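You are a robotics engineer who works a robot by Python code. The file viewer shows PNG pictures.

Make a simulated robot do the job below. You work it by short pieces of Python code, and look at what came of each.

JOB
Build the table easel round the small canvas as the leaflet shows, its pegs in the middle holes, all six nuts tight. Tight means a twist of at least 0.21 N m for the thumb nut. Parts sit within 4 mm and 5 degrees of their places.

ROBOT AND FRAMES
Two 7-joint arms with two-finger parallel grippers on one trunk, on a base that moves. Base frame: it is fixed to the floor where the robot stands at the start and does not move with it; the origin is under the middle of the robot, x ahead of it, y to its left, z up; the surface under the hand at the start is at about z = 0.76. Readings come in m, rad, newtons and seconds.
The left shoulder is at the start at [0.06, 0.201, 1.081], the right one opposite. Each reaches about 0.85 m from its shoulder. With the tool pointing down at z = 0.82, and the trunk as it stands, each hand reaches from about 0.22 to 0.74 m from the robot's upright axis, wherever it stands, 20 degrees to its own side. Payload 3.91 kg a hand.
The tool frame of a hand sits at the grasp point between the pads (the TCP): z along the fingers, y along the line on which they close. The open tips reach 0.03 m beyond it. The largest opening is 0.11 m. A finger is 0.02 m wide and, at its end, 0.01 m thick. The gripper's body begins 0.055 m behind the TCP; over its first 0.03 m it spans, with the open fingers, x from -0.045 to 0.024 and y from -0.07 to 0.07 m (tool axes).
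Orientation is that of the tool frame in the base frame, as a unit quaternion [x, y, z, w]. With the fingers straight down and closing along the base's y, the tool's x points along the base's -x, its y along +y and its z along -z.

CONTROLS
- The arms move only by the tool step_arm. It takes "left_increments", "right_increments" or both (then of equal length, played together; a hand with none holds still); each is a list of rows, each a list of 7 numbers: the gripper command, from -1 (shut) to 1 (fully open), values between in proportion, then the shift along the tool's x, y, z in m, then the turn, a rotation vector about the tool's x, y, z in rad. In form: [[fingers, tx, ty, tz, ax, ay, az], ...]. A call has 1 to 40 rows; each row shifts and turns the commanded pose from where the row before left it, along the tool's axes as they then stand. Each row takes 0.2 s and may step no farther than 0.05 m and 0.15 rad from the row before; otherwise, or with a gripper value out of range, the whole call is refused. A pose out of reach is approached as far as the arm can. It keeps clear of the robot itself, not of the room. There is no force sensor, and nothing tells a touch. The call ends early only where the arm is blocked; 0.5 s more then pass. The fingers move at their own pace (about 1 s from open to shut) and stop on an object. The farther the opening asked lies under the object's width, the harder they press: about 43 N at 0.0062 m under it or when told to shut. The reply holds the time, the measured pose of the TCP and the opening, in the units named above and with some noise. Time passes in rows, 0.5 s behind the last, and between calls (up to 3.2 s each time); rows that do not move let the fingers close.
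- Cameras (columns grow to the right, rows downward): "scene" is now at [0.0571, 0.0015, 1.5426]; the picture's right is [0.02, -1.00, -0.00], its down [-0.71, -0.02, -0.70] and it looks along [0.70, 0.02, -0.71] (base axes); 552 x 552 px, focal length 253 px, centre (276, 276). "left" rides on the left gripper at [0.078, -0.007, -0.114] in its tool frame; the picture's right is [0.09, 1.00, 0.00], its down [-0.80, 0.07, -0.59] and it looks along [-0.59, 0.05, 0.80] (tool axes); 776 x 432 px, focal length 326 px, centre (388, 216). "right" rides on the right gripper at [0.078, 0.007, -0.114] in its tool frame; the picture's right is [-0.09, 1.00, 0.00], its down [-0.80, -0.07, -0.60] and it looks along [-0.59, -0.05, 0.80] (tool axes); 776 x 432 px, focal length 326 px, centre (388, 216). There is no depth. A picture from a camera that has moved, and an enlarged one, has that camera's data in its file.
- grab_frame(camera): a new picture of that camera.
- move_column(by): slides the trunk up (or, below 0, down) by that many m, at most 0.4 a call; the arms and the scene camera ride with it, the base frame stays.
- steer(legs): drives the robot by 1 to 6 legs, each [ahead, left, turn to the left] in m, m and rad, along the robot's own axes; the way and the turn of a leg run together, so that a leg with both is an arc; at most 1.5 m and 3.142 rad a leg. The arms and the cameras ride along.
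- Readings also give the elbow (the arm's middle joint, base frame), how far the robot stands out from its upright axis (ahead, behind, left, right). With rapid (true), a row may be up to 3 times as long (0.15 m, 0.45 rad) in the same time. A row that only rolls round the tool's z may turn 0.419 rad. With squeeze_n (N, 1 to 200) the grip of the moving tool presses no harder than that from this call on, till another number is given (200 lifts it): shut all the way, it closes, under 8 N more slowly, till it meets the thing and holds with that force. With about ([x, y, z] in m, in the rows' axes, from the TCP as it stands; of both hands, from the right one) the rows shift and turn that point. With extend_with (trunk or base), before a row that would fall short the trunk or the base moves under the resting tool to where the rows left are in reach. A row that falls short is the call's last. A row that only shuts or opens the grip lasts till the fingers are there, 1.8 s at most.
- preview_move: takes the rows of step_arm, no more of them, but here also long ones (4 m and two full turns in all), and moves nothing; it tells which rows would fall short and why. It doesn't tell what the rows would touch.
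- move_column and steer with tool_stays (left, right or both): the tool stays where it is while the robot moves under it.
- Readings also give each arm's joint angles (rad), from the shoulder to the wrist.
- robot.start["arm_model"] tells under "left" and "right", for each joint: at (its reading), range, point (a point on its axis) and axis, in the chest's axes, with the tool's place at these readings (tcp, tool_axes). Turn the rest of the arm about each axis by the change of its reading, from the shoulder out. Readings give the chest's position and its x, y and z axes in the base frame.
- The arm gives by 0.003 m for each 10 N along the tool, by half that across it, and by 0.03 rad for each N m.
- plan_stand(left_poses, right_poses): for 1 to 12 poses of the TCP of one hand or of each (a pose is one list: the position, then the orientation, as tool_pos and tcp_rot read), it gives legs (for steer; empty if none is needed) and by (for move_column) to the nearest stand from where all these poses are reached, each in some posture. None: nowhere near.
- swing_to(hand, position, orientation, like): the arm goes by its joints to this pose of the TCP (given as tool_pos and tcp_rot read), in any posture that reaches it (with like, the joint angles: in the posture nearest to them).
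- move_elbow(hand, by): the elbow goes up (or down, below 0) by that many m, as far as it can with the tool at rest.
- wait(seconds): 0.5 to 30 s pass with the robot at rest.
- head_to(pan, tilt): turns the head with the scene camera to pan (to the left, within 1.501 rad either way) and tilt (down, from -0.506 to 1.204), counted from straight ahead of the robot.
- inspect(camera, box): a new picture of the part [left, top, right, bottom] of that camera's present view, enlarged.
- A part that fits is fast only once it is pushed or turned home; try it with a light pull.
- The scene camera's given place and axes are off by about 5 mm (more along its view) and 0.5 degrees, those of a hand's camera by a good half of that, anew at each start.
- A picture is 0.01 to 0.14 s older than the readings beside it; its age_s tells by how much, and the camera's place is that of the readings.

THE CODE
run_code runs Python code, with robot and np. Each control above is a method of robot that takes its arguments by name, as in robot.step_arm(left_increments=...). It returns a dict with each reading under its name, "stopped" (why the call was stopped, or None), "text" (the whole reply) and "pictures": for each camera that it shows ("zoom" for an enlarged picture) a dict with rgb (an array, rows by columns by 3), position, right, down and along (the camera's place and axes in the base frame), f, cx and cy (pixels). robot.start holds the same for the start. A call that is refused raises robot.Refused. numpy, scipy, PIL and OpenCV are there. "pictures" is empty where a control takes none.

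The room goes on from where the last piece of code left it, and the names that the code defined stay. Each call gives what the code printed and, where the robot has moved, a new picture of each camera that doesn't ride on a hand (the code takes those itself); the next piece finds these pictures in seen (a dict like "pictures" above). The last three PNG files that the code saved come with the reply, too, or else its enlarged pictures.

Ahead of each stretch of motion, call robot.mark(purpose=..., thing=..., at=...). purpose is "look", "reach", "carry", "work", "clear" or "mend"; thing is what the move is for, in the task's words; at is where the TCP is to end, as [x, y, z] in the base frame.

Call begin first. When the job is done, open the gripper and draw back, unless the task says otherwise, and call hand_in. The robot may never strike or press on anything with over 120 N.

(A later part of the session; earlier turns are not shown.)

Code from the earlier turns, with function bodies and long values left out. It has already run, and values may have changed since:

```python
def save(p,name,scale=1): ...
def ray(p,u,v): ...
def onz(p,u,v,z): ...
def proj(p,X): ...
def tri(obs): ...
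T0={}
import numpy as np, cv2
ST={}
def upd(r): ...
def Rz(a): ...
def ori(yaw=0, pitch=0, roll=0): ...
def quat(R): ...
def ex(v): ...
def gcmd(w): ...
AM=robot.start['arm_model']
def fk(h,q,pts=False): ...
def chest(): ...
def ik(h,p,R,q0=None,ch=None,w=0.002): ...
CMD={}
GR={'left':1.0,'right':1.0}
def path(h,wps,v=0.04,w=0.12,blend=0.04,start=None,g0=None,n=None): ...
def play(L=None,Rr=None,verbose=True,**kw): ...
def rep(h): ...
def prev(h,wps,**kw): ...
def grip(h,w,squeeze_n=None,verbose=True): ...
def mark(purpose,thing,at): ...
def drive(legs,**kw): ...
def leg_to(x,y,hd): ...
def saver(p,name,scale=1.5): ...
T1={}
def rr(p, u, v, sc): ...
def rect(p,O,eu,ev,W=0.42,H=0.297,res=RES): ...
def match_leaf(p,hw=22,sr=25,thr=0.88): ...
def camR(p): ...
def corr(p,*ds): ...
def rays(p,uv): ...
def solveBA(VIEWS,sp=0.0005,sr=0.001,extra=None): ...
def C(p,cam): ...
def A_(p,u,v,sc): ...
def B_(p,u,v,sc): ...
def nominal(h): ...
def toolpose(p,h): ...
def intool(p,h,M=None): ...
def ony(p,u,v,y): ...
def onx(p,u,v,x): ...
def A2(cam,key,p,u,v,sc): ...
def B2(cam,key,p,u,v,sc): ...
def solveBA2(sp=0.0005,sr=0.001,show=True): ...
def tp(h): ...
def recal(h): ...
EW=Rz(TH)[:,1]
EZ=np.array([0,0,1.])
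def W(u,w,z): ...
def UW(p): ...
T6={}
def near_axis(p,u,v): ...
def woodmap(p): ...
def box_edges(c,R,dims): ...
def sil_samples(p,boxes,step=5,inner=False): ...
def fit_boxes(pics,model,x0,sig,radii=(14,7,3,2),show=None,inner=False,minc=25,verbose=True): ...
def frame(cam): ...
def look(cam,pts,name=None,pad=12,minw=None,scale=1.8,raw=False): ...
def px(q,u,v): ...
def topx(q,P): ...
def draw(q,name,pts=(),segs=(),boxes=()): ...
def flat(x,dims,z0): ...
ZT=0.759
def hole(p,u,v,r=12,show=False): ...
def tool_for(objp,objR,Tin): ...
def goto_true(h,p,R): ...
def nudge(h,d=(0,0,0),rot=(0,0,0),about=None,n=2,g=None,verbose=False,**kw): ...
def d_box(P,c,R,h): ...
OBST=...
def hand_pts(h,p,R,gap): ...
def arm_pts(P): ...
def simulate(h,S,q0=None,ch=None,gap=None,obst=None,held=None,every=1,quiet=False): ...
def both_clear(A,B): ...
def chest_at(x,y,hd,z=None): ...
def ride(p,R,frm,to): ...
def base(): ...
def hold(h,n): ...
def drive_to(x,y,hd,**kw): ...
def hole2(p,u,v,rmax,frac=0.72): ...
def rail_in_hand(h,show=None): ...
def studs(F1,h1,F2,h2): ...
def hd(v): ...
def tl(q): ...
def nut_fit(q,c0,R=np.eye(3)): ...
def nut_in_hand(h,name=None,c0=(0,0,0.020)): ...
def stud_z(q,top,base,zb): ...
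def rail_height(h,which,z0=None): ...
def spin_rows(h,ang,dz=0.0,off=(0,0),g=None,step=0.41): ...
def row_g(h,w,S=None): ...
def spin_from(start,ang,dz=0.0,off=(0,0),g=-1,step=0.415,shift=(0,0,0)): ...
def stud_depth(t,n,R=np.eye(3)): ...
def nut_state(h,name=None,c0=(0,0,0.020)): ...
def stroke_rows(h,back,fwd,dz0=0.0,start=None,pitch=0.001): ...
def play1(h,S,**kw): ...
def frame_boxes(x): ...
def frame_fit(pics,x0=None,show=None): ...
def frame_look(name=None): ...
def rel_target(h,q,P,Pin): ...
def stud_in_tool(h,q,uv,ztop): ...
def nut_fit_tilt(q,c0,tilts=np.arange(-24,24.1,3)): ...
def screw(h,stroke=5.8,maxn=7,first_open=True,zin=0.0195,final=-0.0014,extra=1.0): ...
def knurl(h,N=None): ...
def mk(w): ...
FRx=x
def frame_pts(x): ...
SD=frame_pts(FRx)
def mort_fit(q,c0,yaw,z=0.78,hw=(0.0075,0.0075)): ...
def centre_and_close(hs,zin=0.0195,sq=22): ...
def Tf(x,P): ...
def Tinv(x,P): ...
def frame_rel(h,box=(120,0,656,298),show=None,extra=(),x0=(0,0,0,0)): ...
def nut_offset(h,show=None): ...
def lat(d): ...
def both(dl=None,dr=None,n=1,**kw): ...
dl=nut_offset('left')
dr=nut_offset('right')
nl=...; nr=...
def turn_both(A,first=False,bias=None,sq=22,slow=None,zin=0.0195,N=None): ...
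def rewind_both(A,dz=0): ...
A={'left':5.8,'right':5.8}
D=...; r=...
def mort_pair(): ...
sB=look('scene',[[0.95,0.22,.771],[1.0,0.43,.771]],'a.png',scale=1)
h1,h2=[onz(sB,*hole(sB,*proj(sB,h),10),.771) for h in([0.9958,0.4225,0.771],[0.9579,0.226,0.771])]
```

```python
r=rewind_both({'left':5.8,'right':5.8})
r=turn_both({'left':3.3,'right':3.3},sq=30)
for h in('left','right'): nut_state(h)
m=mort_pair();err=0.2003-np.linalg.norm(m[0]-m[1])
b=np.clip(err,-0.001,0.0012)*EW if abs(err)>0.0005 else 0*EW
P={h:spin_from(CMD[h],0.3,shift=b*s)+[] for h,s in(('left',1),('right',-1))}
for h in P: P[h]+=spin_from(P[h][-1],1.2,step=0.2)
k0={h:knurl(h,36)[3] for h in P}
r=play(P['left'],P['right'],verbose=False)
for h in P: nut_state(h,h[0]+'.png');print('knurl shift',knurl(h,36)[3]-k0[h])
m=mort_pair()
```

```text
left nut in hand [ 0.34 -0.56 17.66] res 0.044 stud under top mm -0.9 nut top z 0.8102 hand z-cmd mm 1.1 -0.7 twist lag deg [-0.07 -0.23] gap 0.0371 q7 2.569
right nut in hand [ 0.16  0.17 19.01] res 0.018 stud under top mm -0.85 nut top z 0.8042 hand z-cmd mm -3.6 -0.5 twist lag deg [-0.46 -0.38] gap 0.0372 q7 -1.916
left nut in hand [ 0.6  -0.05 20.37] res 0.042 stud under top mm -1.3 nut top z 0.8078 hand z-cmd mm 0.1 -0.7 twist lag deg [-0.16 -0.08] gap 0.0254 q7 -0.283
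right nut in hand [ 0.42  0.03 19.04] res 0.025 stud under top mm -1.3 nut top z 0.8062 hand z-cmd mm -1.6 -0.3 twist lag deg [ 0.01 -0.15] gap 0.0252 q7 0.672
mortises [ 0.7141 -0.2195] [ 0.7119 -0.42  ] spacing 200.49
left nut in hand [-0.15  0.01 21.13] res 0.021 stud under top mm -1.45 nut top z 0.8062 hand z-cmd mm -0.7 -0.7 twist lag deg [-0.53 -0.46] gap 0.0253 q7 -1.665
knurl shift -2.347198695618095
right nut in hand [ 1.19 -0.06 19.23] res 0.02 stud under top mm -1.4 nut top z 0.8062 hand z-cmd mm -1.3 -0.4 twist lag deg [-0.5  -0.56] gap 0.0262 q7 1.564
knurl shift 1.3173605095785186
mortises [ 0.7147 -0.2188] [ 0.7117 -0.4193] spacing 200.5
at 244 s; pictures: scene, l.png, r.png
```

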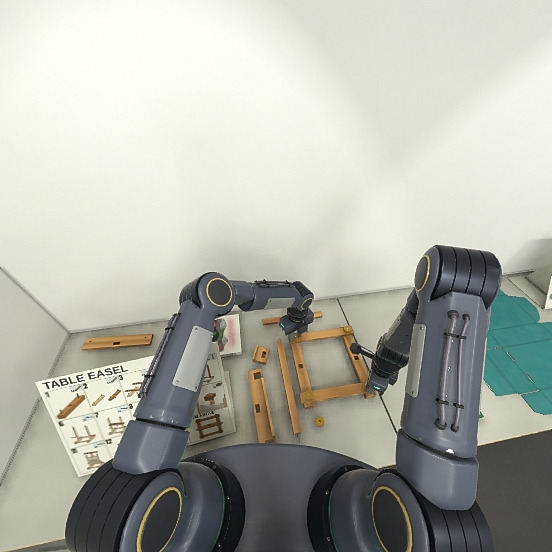

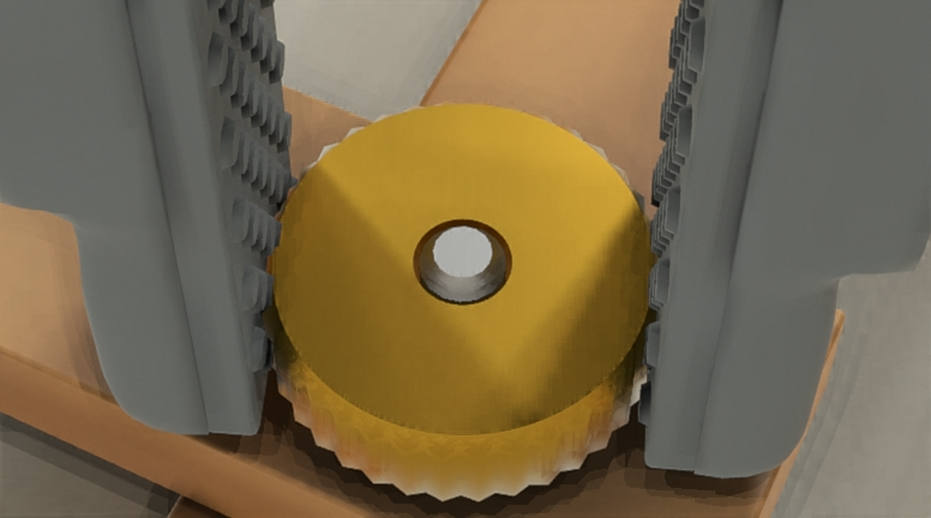

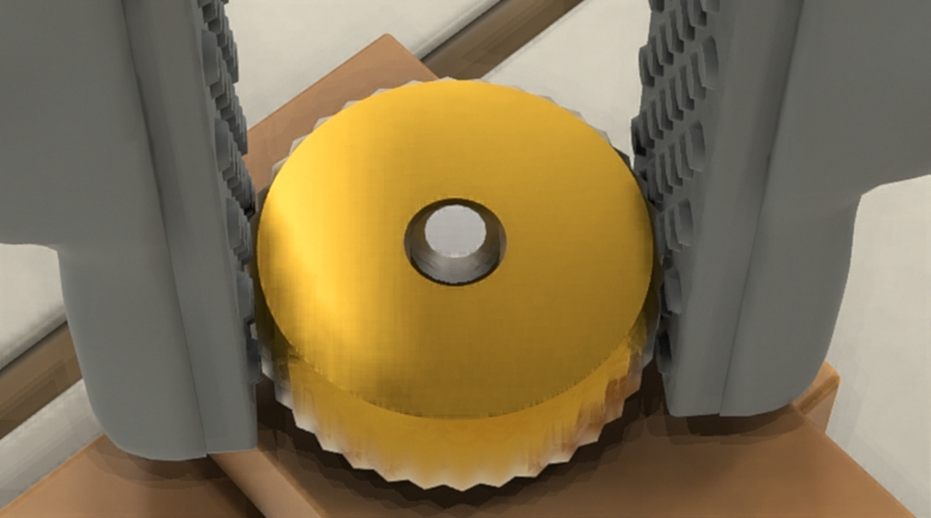

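```python
FRx=frame_fit([frame_look()],FRx);SD=frame_pts(FRx);CEN=(SD['ML']+SD['MR'])/2
def post_boxes(c,R,d):
    """c: centre of the shoulder; R[:,0] points to the tenon; d=(len,wy,wz,tenon len,ty,tz)"""
    return [(c-R[:,0]*d[0]/2,R,(d[0],d[1],d[2])),(c+R[:,0]*d[3]/2,R,(d[3],d[4],d[5]))]
def lying(x,d): return post_boxes(np.array([x[0],x[1],ZT+d[2]/2]),Rz(x[2]),d)
r6=C(T6['r_b'],'right');r21=C(T1['r_right2'],'right');rm0=C(T0['r_mid'],'right');lp0=C(T0['l_post'],'left')
for n,a,b in(('sh top R',(748,540),(736,406)),('sh top L',(737,467),(671,404)),('ten top R',(821,547),(711,366)),('ten top L',(812,502),(671,366))):
    print(n,tri([B_(r6,*a,1.8),B_(r21,*b,1.8)]))
sP=look('scene',[[0.47,-0.215,.77],[0.81,-0.255,.77]],'c.png')
x=fit_boxes([r6,r21,sP,rm0],lambda x:lying(x,x[3:9]),[0.785,-0.25,-6.4,0.285,0.024,0.024,0.018,0.014,0.014],[.003,.003,1,.005,.002,.002,.003,.002,.002],inner=True,show='a.png');print(x);P2x=x
x=fit_boxes([lp0,C(T1['s_front'],'scene')],lambda x:lying(x,P2x[3:9]),[0.5,0.315,83,],[.005,.005,2],inner=True,show='b.png');print(x);P1x=x
Rp=Rz(P2x[2]);c=np.array([P2x[0],P2x[1],ZT+P2x[5]/2])
for uv in((537,530),(418,511)):
    o,d=ray(r6,*rr(r6,*uv,1.8));t=((c-Rp[:,1]*P2x[4]/2-o)@Rp[:,1])/(d@Rp[:,1]);print('hole',Rp.T@(o+t*d-c))
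Rp=Rz(P1x[2]);c=np.array([P1x[0],P1x[1],ZT+P2x[5]/2])
for uv in((288,289),(369,306),(452,325)):
    o,d=ray(lp0,*rr(lp0,*uv,1.5));t=((c+Rp[:,1]*P2x[4]/2-o)@Rp[:,1])/(d@Rp[:,1]);print('hole',Rp.T@(o+t*d-c))
print('stud tip',Rp.T@(onz(lp0,*rr(lp0,1087,428,1.5),c[2])-c))
```

```text
fit n [631] med px [0.28]
right foot [ 0.712  -0.4195] -7.18
left foot [ 0.7148 -0.2188] -7.49
rear rail [ 0.8179 -0.3214] 83.06
front rail [ 0.6087 -0.3174] 82.81
sh top R (array([ 0.7873, -0.2649,  0.7812]), [0.0002, 0.0002])
sh top L (array([ 0.7899, -0.2429,  0.7812]), [0.0001, 0.0001])
ten top R (array([ 0.8076, -0.2625,  0.7768]), [0.0003, 0.0003])
ten top L (array([ 0.8093, -0.2487,  0.7762]), [0.0003, 0.0003])
fit n [135, 116, 157, 49] med px [0.48, 0.28, 0.27, 1.37]
[ 0.7897 -0.2539 -6.4892  0.2889  0.0208  0.0209  0.0191  0.0134  0.0149]
fit n [112, 88] med px [0.34, 0.72]
[ 0.4903  0.3129 83.3144]
hole [-0.0478 -0.0104 -0.0002]
hole [-0.0778 -0.0104 -0.0007]
hole [-0.0401  0.0104 -0.0067]
hole [-0.0708  0.0104 -0.0055]
hole [-0.1011  0.0104 -0.0068]
stud tip [-0.3181  0.001   0.    ]
at 244 s; pictures: c.png, b.png
```

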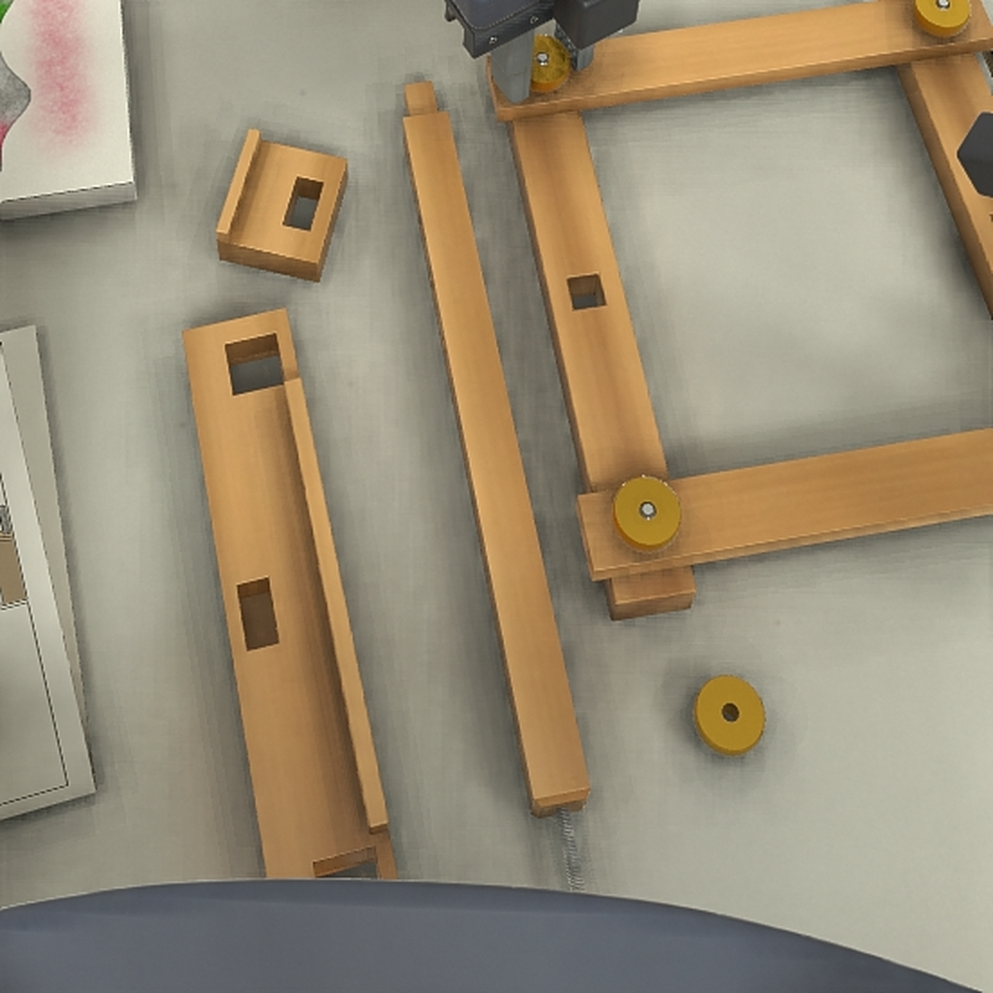

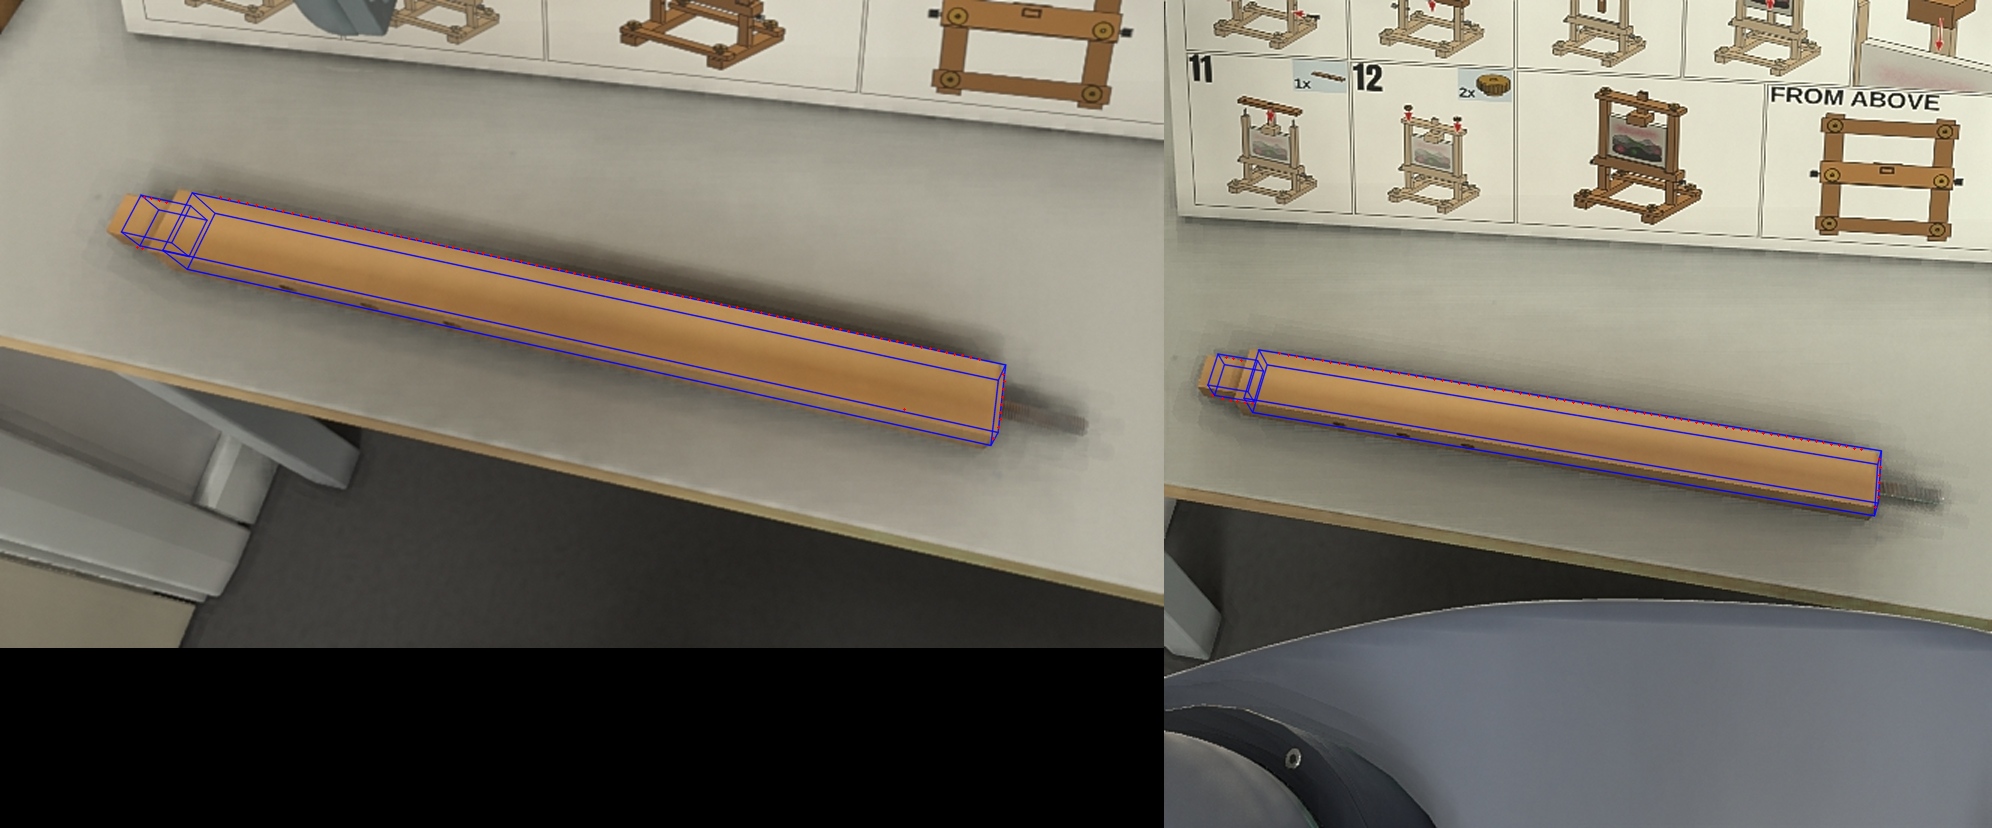

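```python
PD=(0.291,0.022,0.022,0.0195,0.014,0.014)
P2x=fit_boxes([r6,r21,sP],lambda x:lying(x,PD),[0.789,-0.254,-6.5],[.003,.003,1],inner=True);print(P2x)
P1x=fit_boxes([lp0,C(T1['s_front'],'scene')],lambda x:lying(x,PD),[0.490,0.319,83.3],[.003,.003,1],inner=True);print(P1x)
FH=-7.25
def post_pick(x,back=0.055):
    t=Rz(x[2])[:,0];R=ori(x[2]+180,-35);G=np.array([x[0],x[1],ZT+0.011])-back*t;return G-0.0268*R[:,2],R
def post_final(m,dz=0,back=0.055):
    R=ori(FH,55);return np.array([m[0],m[1],0.78+back+dz])-0.0268*R[:,2],R
Rf=ori(0,55);tdir=Rf.T@(-EZ)
POSTP=[(*(np.array([0,0,0.0268])+s*tdir),0.016) for s in np.linspace(-0.255,0.06,14)]
OBST['frame']=(CEN+[0,0,0.783],Rz(FH),np.array([0.13,0.125,0.024]))
B0=base();STAND=(0.10,-0.07,-15);ch=chest_at(*STAND)
pkR,RkR=post_pick(P2x);pkL,RkL=post_pick(P1x);print(pkR,pkL)
fR,RfR=post_final(SD['MR'],0.03);fL,RfL=post_final(SD['ML'],0.03)
print(hd(-CMD['left'][1][:,0]),hd(-CMD['right'][1][:,0]),ST['left_joint angles'],ST['right_joint angles'])
# before the drive: lift; after: reach
SL0=path('left',[(CMD['left'][0]+EZ*0.08,),((0.70,-0.22,0.95),ori(-150))],g0=gcmd(.044));SR0=path('right',[(CMD['right'][0]+EZ*0.08,),((0.62,-0.48,0.93),ori(-130))],g0=gcmd(.044))
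ql=simulate('left',SL0);qr=simulate('right',SR0)
el=ride(*SL0[-1][:2],B0,STAND);er=ride(*SR0[-1][:2],B0,STAND);print(el[0],er[0])
s=path('left',[((0.48,0.05,0.95),ori(-110,-15)),(pkL-RkL[:,2]*0.07,RkL),(pkL,)],start=el,g0=gcmd(.04));ql1=simulate('left',s,ql,ch);A=simulate.pts
s=path('right',[(pkR-RkR[:,2]*0.07+EZ*0.03,RkR),(pkR,)],start=er,g0=gcmd(.04));qr1=simulate('right',s,qr,ch);print(both_clear(A,simulate.pts))
for ro in(90,-90):
    s=path('right',[(pkR+EZ*0.10,),((0.68,-0.38,0.95),ori(FH,45,ro)),(fR+EZ*0.04,RfR),(fR,)],start=(pkR,RkR),g0=gcmd(.022));simulate('right',s,qr1,ch,held=POSTP)
s=path('left',[(pkL+EZ*0.08,),((0.49,0.10,0.93),ori(-50,10)),((0.56,-0.2,0.93),ori(FH-10,50)),(fL+EZ*0.04,RfL),(fL,)],start=(pkL,RkL),g0=gcmd(.022));simulate('left',s,ql1,ch,held=POSTP)
```

```text
fit n [179, 126, 110] med px [0.38, 0.5, 0.57]
[ 0.7891 -0.2538 -6.1459]
fit n [321, 249] med px [0.25, 0.6]
[ 0.49    0.3175 83.2462]
[ 0.7192 -0.2462  0.792 ] [0.4818 0.2476 0.792 ]
-167.01974166279513 -135.01974166279516 [-0.188, 1.452, 0.41, 1.063, -0.935, 1.0, -1.665] [-0.031, 0.918, -0.489, 2.012, 0.218, 0.185, 1.564]
left n 8 ik err 0.0 q end [-0.17  0.94  0.41  1.72 -0.86  0.91 -1.19] min margin [2.05 0.62 2.12 0.93 1.93 0.93 1.32] elb [0.666 0.024 1.347] | near: {'hand-frame': (1, 0)}
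right n 6 ik err 0.0 q end [-0.31  0.75 -0.64  1.88  0.14  0.56  1.67] min margin [1.94 1.17 1.92 0.62 2.64 1.45 1.33] elb [ 0.484 -0.386  1.399] | near: {'hand-frame': (0, 0)}
[ 0.5228 -0.1799  0.95  ] [ 0.4554 -0.4434  0.93  ]
left n 15 ik err 0.0 q end [ 0.23  1.09 -0.33  2.12 -1.99  0.7   0.25] min margin [2.02 0.97 2.17 0.35 0.87 1.11 1.84] elb [0.521 0.148 1.267] | near: {'hand-table': (5, 14)}
right n 15 ik err 0.0 q end [-0.49  1.51 -0.47  1.22  0.96 -0.02  2.48] min margin [1.7  0.55 1.94 0.79 1.9  1.45 0.52] elb [ 0.428 -0.219  1.218] | near: {'hand-table': (5, 14), 'hand-frame': (-6, 13)}
(126, 0)
right n 32 ik err 0.0 q end [-0.25  1.27 -0.84  1.65 -0.56 -0.82  0.69] min margin [1.59 0.57 1.72 0.94 1.88 1.19 0.47] elb [ 0.417 -0.32   1.265] | near: {'hand-table': (15, 0), 'hand-frame': (3, 0), 'held-table': (6, 0), 'held-frame': (-18, 31)}
right n 32 ik err 0.0518 q end [ 1.13  2.04  1.84  1.5   0.87 -0.89  2.98] min margin [1.12 0.02 0.62 0.95 1.77 0.85 0.02] elb [ 0.177 -0.51   0.907] | near: {'hand-table': (16, 0), 'hand-frame': (3, 0), 'held-table': (6, 0), 'held-frame': (-18, 31)}
left n 26 ik err 0.0 q end [-1.22  1.85 -1.12  1.38  0.83  0.08  0.59] min margin [1.02 0.21 1.45 0.29 0.89 1.31 2.41] elb [ 0.235 -0.227  1.16 ] | near: {'hand-table': (15, 0), 'held-table': (6, 0), 'held-frame': (-18, 25)}
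at 244 s; pictures: none, as the robot has not moved
```

```python
del OBST['frame']
def set_frame_obst():
    for i,(c,R,d) in enumerate(frame_boxes(FRx)): OBST['fr%d'%i]=(c,R,np.array(d)/2)
    for k in('RL','RR','FL','FR'): OBST['nut'+k]=(SD[k]+[0,0,0.80],Rz(FH),np.array([0.014,0.014,0.008]))
set_frame_obst()
def postures(h,p,R,ch,n=60,seed=0,show=8):
    rg=np.array(AM[h]['range']);rs=np.random.RandomState(seed);out=[]
    for i in range(n):
        q0=rg[:,0]+(rg[:,1]-rg[:,0])*(0.1+0.8*rs.rand(7));q,e1,e2,P=ik(h,p,R,q0,ch,w=0.0005)
        if e1>0.001 or e2>0.005: continue
        if P[3][2]<0.95: continue
        if any(np.abs(q-o[0]).max()<0.35 for o in out): continue
        X,r=arm_pts(P);cl=min(float((d_box(X,*b)-r).min()) for b in OBST.values())
        out.append((q,P[3],np.minimum(q-rg[:,0],rg[:,1]-q).min(),cl))
    out.sort(key=lambda o:-min(o[2],abs(o[0][5])*1.2,0.6))
    for o in out[:show]: print('  ',o[0].round(2),'elb',o[1].round(2),'margin',round(o[2],2),'clear',round(o[3],3))
    return out
print('R pick');a=postures('right',pkR,RkR,ch)
print('R final');a=postures('right',fR,RfR,ch)
print('L pick');a=postures('left',pkL,RkL,ch)
print('L final');a=postures('left',fL,RfL,ch)
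```

```text
R pick
   [ 0.    1.48  0.35  1.22 -1.98  0.55 -1.62] elb [ 0.43 -0.38  1.17] margin 0.58 clear 0.105
   [-0.07  1.46  0.24  1.22  1.21 -0.48  1.58] elb [ 0.43 -0.36  1.19] margin 0.6 clear 0.105
   [ 0.23  1.62  0.77  1.22  0.94 -0.8   1.29] elb [ 0.4  -0.43  1.1 ] margin 0.44 clear 0.105
   [-0.74  1.72 -0.97  1.22  1.84  0.33  2.09] elb [ 0.4  -0.12  1.17] margin 0.33 clear 0.105
   [-0.74  1.73 -0.98  1.22 -1.3  -0.34 -1.04] elb [ 0.4  -0.12  1.17] margin 0.33 clear 0.105
   [-0.3   1.45 -0.15  1.22 -1.78  0.23 -1.36] elb [ 0.43 -0.29  1.22] margin 0.61 clear 0.105
   [-0.56  1.55 -0.59  1.22 -1.34 -0.06 -1.39] elb [ 0.42 -0.19  1.21] margin 0.51 clear 0.105
   [-0.86  2.02 -1.42  1.22 -1.07 -0.65 -0.78] elb [ 0.37 -0.07  1.09] margin 0.04 clear 0.105
R final
   [ 0.03  1.08 -0.41  1.65 -0.51 -0.64  0.23] elb [ 0.38 -0.42  1.29] margin 0.98 clear 0.151
   [ 0.97  1.36  0.97  1.65  0.42 -0.55 -1.82] elb [ 0.21 -0.6   1.12] margin 0.7 clear 0.151
   [-0.24  1.26 -0.82  1.65 -0.56 -0.8   0.66] elb [ 0.42 -0.33  1.27] margin 0.8 clear 0.151
   [ 0.43  1.04  0.14  1.65 -0.26 -0.48 -0.44] elb [ 0.32 -0.51  1.26] margin 1.0 clear 0.151
   [ 0.84  1.22  0.75  1.65  0.26 -0.48 -1.45] elb [ 0.24 -0.59  1.17] margin 0.84 clear 0.151
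   [ 0.66  1.1   0.47  1.65 -0.   -0.45 -0.94] elb [ 0.28 -0.56  1.22] margin 0.96 clear 0.151
   [-0.43  1.58 -1.23  1.65 -0.49 -1.01  1.11] elb [ 0.44 -0.23  1.19] margin 0.48 clear 0.151
   [-0.48  1.81 -1.46  1.65  2.74  1.12 -1.77] elb [ 0.43 -0.19  1.12] margin 0.12 clear 0.151
L pick
   [ 0.    1.19 -0.57  2.12 -2.04  0.48  0.44] elb [0.52 0.07 1.26] margin 0.53 clear 0.128
   [ 0.43  1.05 -0.11  2.12 -2.01  0.88  0.14] elb [0.51 0.21 1.26] margin 0.53 clear 0.128
   [-0.07  1.24 -0.66  2.12  1.06 -0.4  -2.59] elb [0.52 0.04 1.25] margin 0.41 clear 0.128
   [-0.24  1.4  -0.85  2.12 -2.52  0.2   1.12] elb [ 0.51 -0.03  1.23] margin 0.35 clear 0.128
   [-0.26  1.42 -0.87  2.12  0.5  -0.19 -1.88] elb [ 0.5  -0.04  1.22] margin 0.53 clear 0.128
   [-0.35  1.54 -0.98  2.12 -0.36 -0.17 -0.94] elb [ 0.49 -0.08  1.19] margin 0.52 clear 0.128
   [-0.32  1.49 -0.94  2.12  0.03 -0.16 -1.36] elb [ 0.49 -0.06  1.21] margin 0.53 clear 0.128
   [-0.45  1.71 -1.1   2.12  2.19  0.31  2.91] elb [ 0.46 -0.12  1.15] margin 0.09 clear 0.128
L final
   [-0.37  1.43  0.25  1.38  0.97 -1.02 -0.89] elb [ 0.49 -0.06  1.23] margin 0.63 clear 0.151
   [-0.69  1.42 -0.21  1.38  1.23 -0.71 -0.68] elb [ 0.41 -0.13  1.26] margin 0.64 clear 0.151
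   [-0.52  1.41  0.03  1.38 -2.05  0.87  2.36] elb [ 0.45 -0.1   1.25] margin 0.64 clear 0.151
   [-1.1   1.67 -0.86  1.38  1.75 -0.19 -0.58] elb [ 0.28 -0.21  1.21] margin 0.39 clear 0.151
   [ 0.1   1.79  1.03  1.38 -2.75  1.42  1.73] elb [0.53 0.03 1.06] margin 0.11 clear 0.104
   [-1.16  1.76 -0.99  1.38  2.19 -0.09 -0.9 ] elb [ 0.26 -0.22  1.19] margin 0.3 clear 0.151
   [-1.16  1.76 -0.99  1.38 -0.93  0.08  2.22] elb [ 0.26 -0.22  1.19] margin 0.3 clear 0.151
   [-1.21  1.83 -1.09  1.38 -2.58 -0.06 -2.31] elb [ 0.24 -0.23  1.17] margin 0.23 clear 0.151
at 244 s; pictures: none, as the robot has not moved
```

```python
def jsim(h,q0,q1,ch=None,gap=0.04,held=None,obst=None,n=21,quiet=False):
    c,Cm=ch if ch is not None else chest();ob=dict(OBST);ob.update(obst or {});best={};pts=[];tr=[]
    for i,t in enumerate(np.linspace(0,1,n)):
        q=np.array(q0)*(1-t)+np.array(q1)*t;p,R,P=fk(h,q,True);p=Cm@p+c;R=Cm@R;P=P@Cm.T+c;tr.append(p)
        parts={'arm':arm_pts(P),'hand':hand_pts(h,p,R,gap)}
        if held is not None: parts['held']=(p+np.array(held)[:,:3]@R.T,np.array(held)[:,3])
        pts.append((np.vstack([v[0] for v in parts.values()]),np.concatenate([v[1] for v in parts.values()])))
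        ob['chest']=(c+Cm@[0,0,-0.15],Cm,np.array([0.18,0.24,0.13]));ob['head']=(c+Cm@[-0.05,0,0.25],Cm,np.array([0.15,0.11,0.32]))
        for pn,(X,r) in parts.items():
            for nm,b in ob.items():
                if pn=='arm' and nm in('chest','head'): continue
                d=float((d_box(X,*b)-r).min())
                if d<best.get((pn,nm),(9,))[0]: best[(pn,nm)]=(d,i)
    tr=np.array(tr)
    if not quiet: print(h,'swing mid',tr[n//2].round(3),'zmin',tr[:,2].min().round(3),'| near:',{k[0]+'-'+k[1]:(round(v[0]*1000),v[1]) for k,v in best.items() if v[0]<0.06})
    jsim.pts=pts;jsim.best=best
    return min(v[0] for v in best.values())
def qat(h,p,R,like,ch=None):
    q,e1,e2,P=ik(h,p,R,like,ch);assert e1<0.002 and e2<0.01,(e1,e2);return q
def swing(h,p,R,like):
    r=upd(robot.swing_to(hand=h,position=[float(v) for v in p],orientation=[float(v) for v in quat(R)],like=[float(v) for v in like]))
    CMD[h]=(np.array(p,float),R)
    if r['stopped']: print('STOPPED',r['stopped'])
    rep(h);return r
preR=pkR-RkR[:,2]*0.06+EZ*0.02;preL=pkL-RkL[:,2]*0.06+EZ*0.02
qRp=qat('right',preR,RkR,[0,1.48,0.3,1.22,1.16,-0.55,1.52],ch);print(qRp);jsim('right',qr,qRp,ch)
qRl=qat('right',pkR+EZ*0.13,RkR,qRp,ch);fR,RfR=post_final(SD['MR'],0.06);qRf=qat('right',fR,RfR,[0.2,1.05,-0.2,1.65,-0.4,-0.6,0],ch);print(qRl,qRf);jsim('right',qRl,qRf,ch,0.022,POSTP);AR=jsim.pts
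qLl=qat('left',pkL+EZ*0.14,RkL,[0.3,1.1,-0.2,2.1,-2,0.8,0.2],ch);fL,RfL=post_final(SD['ML'],0.06);qLf=qat('left',fL,RfL,[-0.52,1.41,0.03,1.38,-2.05,0.87,2.36],ch);print(qLl,qLf);jsim('left',qLl,qLf,ch,0.022,POSTP)
print(both_clear(jsim.pts,AR[-1:]),both_clear(jsim.pts[:1],AR))
```

```text
[-0.0149  1.2637  0.3673  1.4799  1.175  -0.609   1.6003]
right swing mid [ 0.633 -0.312  0.887] zmin 0.861 | near: {'hand-fr1': (54, 20), 'hand-nutFL': (52, 9)}
[-0.0124  1.2013  0.4681  1.3731  1.436  -0.6651  1.2873] [ 0.1654  0.9621 -0.1848  1.6913 -0.4465 -0.5173 -0.0003]
right swing mid [ 0.722 -0.404  0.936] zmin 0.91 | near: {'held-table': (60, 20), 'held-fr0': (39, 20), 'held-nutRR': (60, 17)}
[ 0.2385  0.5553 -0.1591  2.3089 -1.6153  0.8307 -0.2833] [-0.5312  1.3367  0.0424  1.4181 -2.0033  0.8729  2.3084]
left swing mid [0.67  0.018 0.914] zmin 0.91 | near: {'hand-leaflet': (-10, 9), 'hand-prop': (-39, 9), 'held-leaflet': (-18, 7), 'held-prop': (-55, 11), 'held-table': (60, 20), 'held-fr1': (39, 20)}
(91, 20) (200, 0)
at 244 s; pictures: none, as the robot has not moved
```

```python
for mid,Rm in[((0.47,-0.10,0.93),ori(-75,-10)),((0.48,-0.14,0.93),ori(-60,5)),((0.47,-0.12,0.94),ori(-50,15))]:
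    s=path('left',[(pkL+EZ*0.09,),(mid,Rm)],start=(pkL,RkL),g0=gcmd(.022));qm=simulate('left',s,ql1,ch,held=POSTP)
    jsim('left',qm,qLf,ch,0.022,POSTP)
```

```text
left n 14 ik err 0.0 q end [-0.26  0.86  0.22  1.95 -0.8   0.85  0.09] min margin [1.99 1.   2.21 0.38 0.89 1.15 2.77] elb [0.45  0.06  1.374] | near: {'hand-table': (14, 0), 'held-table': (5, 0)}
left swing mid [ 0.592 -0.174  0.904] zmin 0.903 | near: {'held-leaflet': (52, 8), 'held-table': (54, 15), 'held-fr1': (37, 19), 'held-fr3': (59, 16), 'held-nutFL': (59, 17)}
left n 15 ik err 0.0 q end [-0.29  0.82  0.18  2.   -0.87  0.57  0.41] min margin [1.97 1.   2.21 0.39 0.89 1.31 2.59] elb [0.442 0.061 1.383] | near: {'hand-table': (14, 0), 'held-table': (5, 0)}
left swing mid [ 0.586 -0.196  0.902] zmin 0.9 | near: {'held-table': (50, 14), 'held-fr1': (34, 18), 'held-fr3': (46, 15), 'held-nutFL': (47, 16)}
left n 15 ik err 0.0 q end [-0.45  0.71 -0.05  2.2  -1.14  0.25  0.87] min margin [1.81 1.   2.21 0.37 0.89 1.31 2.13] elb [0.4   0.056 1.417] | near: {'hand-table': (14, 0), 'held-table': (5, 0)}
left swing mid [ 0.58  -0.195  0.911] zmin 0.907 | near: {'held-table': (55, 15), 'held-fr1': (36, 18), 'held-fr3': (42, 15), 'held-nutFL': (42, 15)}
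at 244 s; pictures: none, as the robot has not moved
```

```python
import os
import time
fs=sorted([f for f in os.listdir('.') if f.endswith('.png')],key=os.path.getmtime);print(os.getcwd(),fs)
p=frame('scene');save(p,'sc.png',2)
```

```text
/workdir/runs/start0 ['z0.png', 'l0.png', 'r0.png', 'a0.png', 'a1.png', 't.png', 'l.png', 'r.png', 'c.png', 'a.png', 'b.png']
at 244 s; pictures: sc.png
```

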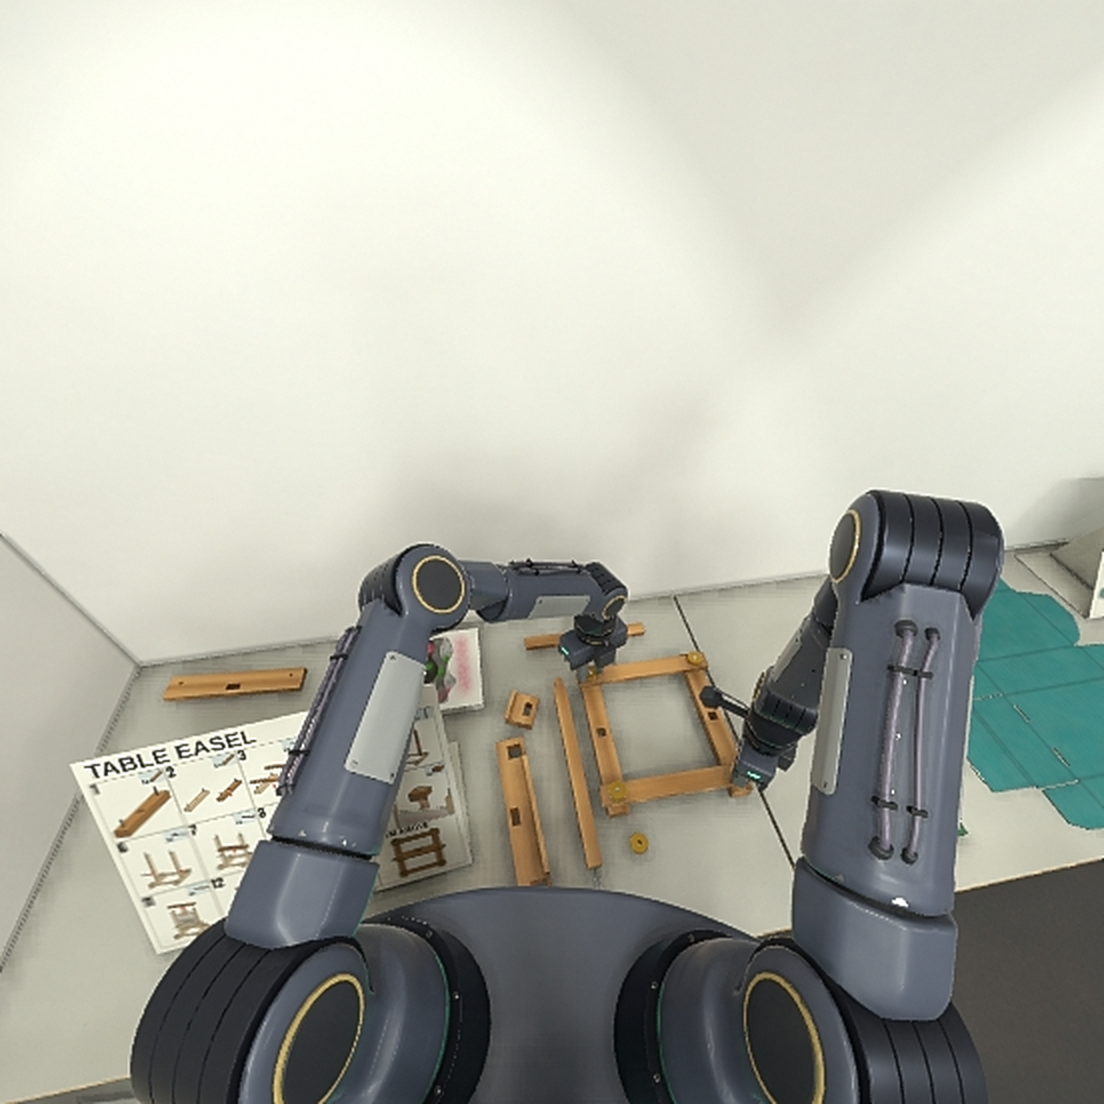

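```python
print(STAND, len(SL0), len(SR0), SL0[0], SL0[-1][0], SR0[-1][0])
print(pkR[0],preR[0] if isinstance(preR,tuple) else preR, pkL[0], preL)
print(CMD['left'][0],CMD['right'][0],GR)
qL=simulate('left',SL0);A=simulate.pts;qR=simulate('right',SR0);print(both_clear(A,simulate.pts))
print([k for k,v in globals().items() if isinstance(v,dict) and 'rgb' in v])
```

```text
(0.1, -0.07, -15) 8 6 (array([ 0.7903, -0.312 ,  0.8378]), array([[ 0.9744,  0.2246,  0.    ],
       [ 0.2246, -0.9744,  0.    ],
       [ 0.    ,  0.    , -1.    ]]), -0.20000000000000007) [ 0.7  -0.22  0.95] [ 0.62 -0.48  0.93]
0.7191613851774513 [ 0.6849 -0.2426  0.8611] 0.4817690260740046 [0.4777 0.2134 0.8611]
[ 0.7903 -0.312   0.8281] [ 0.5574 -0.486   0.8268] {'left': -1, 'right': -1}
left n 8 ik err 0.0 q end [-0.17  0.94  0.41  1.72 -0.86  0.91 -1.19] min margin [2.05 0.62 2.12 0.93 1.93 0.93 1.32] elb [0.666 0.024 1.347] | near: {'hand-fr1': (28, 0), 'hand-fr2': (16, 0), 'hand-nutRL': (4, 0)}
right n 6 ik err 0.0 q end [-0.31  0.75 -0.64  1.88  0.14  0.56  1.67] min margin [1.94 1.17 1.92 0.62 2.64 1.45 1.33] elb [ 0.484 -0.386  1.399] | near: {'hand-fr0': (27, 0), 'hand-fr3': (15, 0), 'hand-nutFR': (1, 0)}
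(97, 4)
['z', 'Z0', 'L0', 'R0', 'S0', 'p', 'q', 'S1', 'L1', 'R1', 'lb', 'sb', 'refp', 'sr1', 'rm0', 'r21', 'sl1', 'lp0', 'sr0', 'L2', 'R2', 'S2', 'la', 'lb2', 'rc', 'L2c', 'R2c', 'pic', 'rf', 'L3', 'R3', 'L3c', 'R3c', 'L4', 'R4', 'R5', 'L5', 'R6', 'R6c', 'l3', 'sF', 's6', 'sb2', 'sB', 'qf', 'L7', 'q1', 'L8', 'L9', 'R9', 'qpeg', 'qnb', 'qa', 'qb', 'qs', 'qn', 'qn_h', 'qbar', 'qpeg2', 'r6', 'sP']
at 244 s; pictures: none, as the robot has not moved
```

```python
mark('clear','thumb nuts',SL0[-1][0])
play(row_g('left',0.044),row_g('right',0.044),squeeze_n=43,verbose=False)
print(ST['left_finger_gap'],ST['right_finger_gap'])
play(SL0,SR0)
b0=base()
for h in('left','right'): print(h,ride(*CMD[h],b0,STAND)[0])
mark('reach','post',pkL[0])
drive_to(*STAND)
p=frame('scene');save(p,'sc.png',2)
```

```text
0.0445 0.0443
left pos [ 0.7008 -0.2189  0.9485] err mm [ 0.8  1.1 -1.5] rot err deg [-0.25  0.05  0.02] gap 0.0445 q [-0.16  0.93  0.42  1.74 -0.87  0.91 -1.18] elb [0.666 0.028 1.344] t 247.3
right pos [ 0.6197 -0.4779  0.9294] err mm [-0.3  2.1 -0.6] rot err deg [0.   0.   0.31] gap 0.0443 q [-0.33  0.75 -0.66  1.89  0.16  0.56  1.64] elb [ 0.485 -0.382  1.398] t 247.3
left [ 0.5228 -0.1799  0.95  ]
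right [ 0.4554 -0.4434  0.93  ]
Traceback (most recent call last):
  File "code92", line 7, in <module>
    mark('reach','post',pkL[0])
    ~~~~^^^^^^^^^^^^^^^^^^^^^^^
TypeError: 'numpy.float64' object is not iterable
at 247 s; pictures: scene
```

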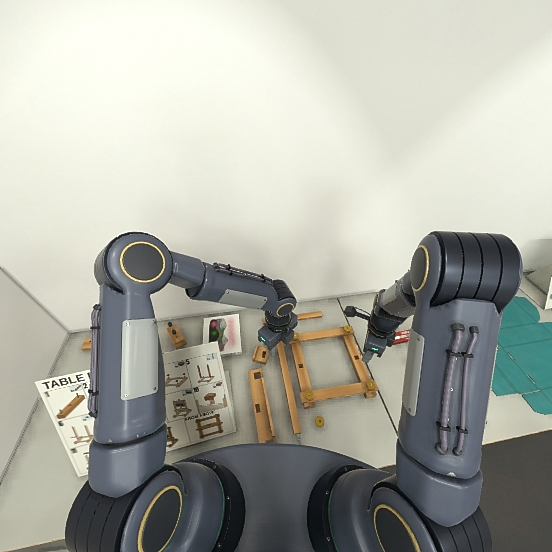

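```python
mark('reach','post',pkL)
drive_to(*STAND)
p=frame('scene');save(p,'sc.png',2)
rep('left');rep('right')
```

```text
base [0.1029, -0.0687, -0.261] None [0.505, 0.287, 0.296, 0.316]
left pos [ 0.5237 -0.1798  0.9488] err mm [-0.9415  0.752   0.6015] rot err deg [ 0.06 -0.06  0.05] gap 0.0445 q [-0.17  0.93  0.42  1.74 -0.87  0.91 -1.18] elb [0.48  0.065 1.345] t 249.2
right pos [ 0.4549 -0.4435  0.9294] err mm [ 0.0734 -0.424   0.7591] rot err deg [ 0.02 -0.04  0.12] gap 0.0443 q [-0.33  0.75 -0.66  1.89  0.16  0.56  1.64] elb [ 0.317 -0.352  1.4  ] t 249.2
at 249 s; pictures: scene, sc.png
```

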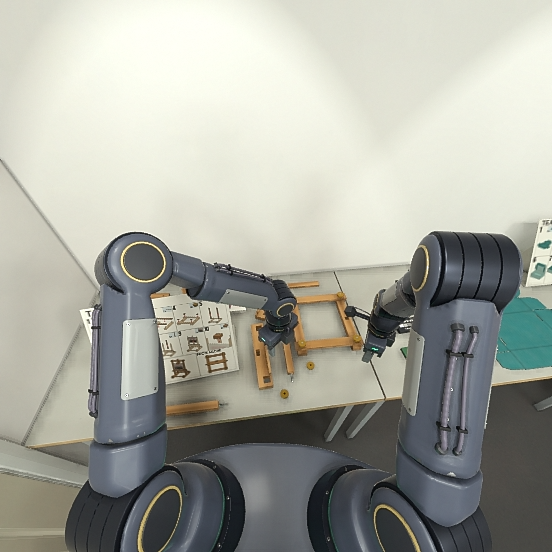

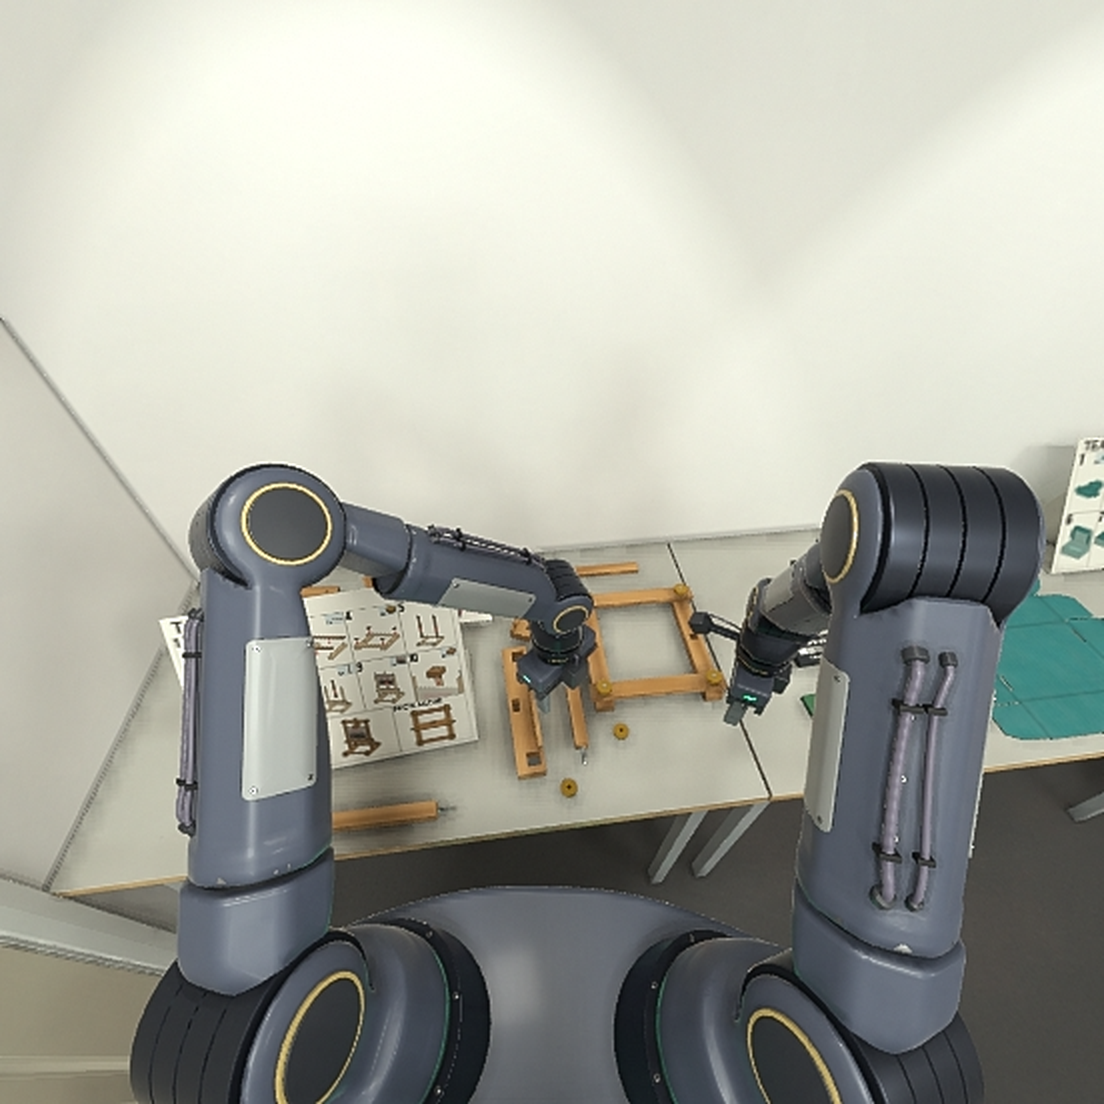

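```python
pkL,RkL=post_pick(P1x);pkR,RkR=post_pick(P2x)
preL=pkL-RkL[:,2]*0.06+np.array([0,0,0.02]);preR=pkR-RkR[:,2]*0.06+np.array([0,0,0.02])
print(preL,preR)
SL1=path('left',[((0.48,0.05,0.95),ori(-110,-15),gcmd(0.05)),(preL,RkL)])
qL=simulate('left',SL1,held=None);A=simulate.pts
qRp2=qat('right',preR,RkR,qRp);print(qRp2.round(2))
jsim('right',ST['right_joint angles'],qRp2,gap=0.05);print(both_clear(A[-1:],jsim.pts))
SR1=path('right',[(preR,RkR,gcmd(0.05))]);simulate('right',SR1);print(both_clear(A,simulate.pts))
```

```text
[0.4777 0.2134 0.8611] [ 0.6849 -0.2426  0.8611]
left n 13 ik err 0.0 q end [ 0.09  0.88 -0.29  2.28 -1.78  0.74  0.1 ] min margin [2.09 1.14 2.16 0.32 1.09 1.11 1.86] elb [0.49  0.134 1.338] | near: {}
[-0.02  1.26  0.37  1.51  1.15 -0.62  1.63]
right swing mid [ 0.633 -0.314  0.885] zmin 0.861 | near: {'hand-fr1': (53, 20), 'hand-nutFL': (48, 9)}
(239, 20)
right n 12 ik err 0.0 q end [-0.55  1.26 -0.4   1.51  0.98 -0.1   2.39] min margin [1.7  0.8  1.92 0.77 1.88 1.47 0.61] elb [ 0.408 -0.234  1.297] | near: {}
(126, 0)
at 249 s; pictures: none, as the robot has not moved
```

```python
mark('reach','post',pkL)
play(SL1,None)
mark('reach','post',pkR)
swing('right',preR,RkR,qRp2)
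qL_=look('left',[np.r_[P1x[:2],0.77]+Rz(P1x[2])[:,0]*0.03,np.r_[P1x[:2],0.77]-Rz(P1x[2])[:,0]*0.12],'l.png',pad=40)
qR_=look('right',[np.r_[P2x[:2],0.77]+Rz(P2x[2])[:,0]*0.03,np.r_[P2x[:2],0.77]-Rz(P2x[2])[:,0]*0.12],'r.png',pad=40)
draw(qL_,'l.png',boxes=lying(P1x,PD));draw(qR_,'r.png',boxes=lying(P2x,PD))
```

```text
left pos [0.4774 0.2145 0.8602] err mm [-0.3218  1.0771 -0.9024] rot err deg [ 0.13  0.09 -0.02] gap 0.0501 q [ 0.06  0.88 -0.33  2.28 -1.78  0.71  0.12] elb [0.49  0.123 1.341] t 252.1
right pos [ 0.6858 -0.2439  0.8621] err mm [ 0.8554 -1.3384  0.9976] rot err deg [-0.09  0.17 -0.02] gap 0.0443 q [-0.02  1.24  0.37  1.51  1.16 -0.62  1.62] elb [ 0.41  -0.392  1.244] t 255.0
at 255 s; pictures: scene, l.png, r.png
```

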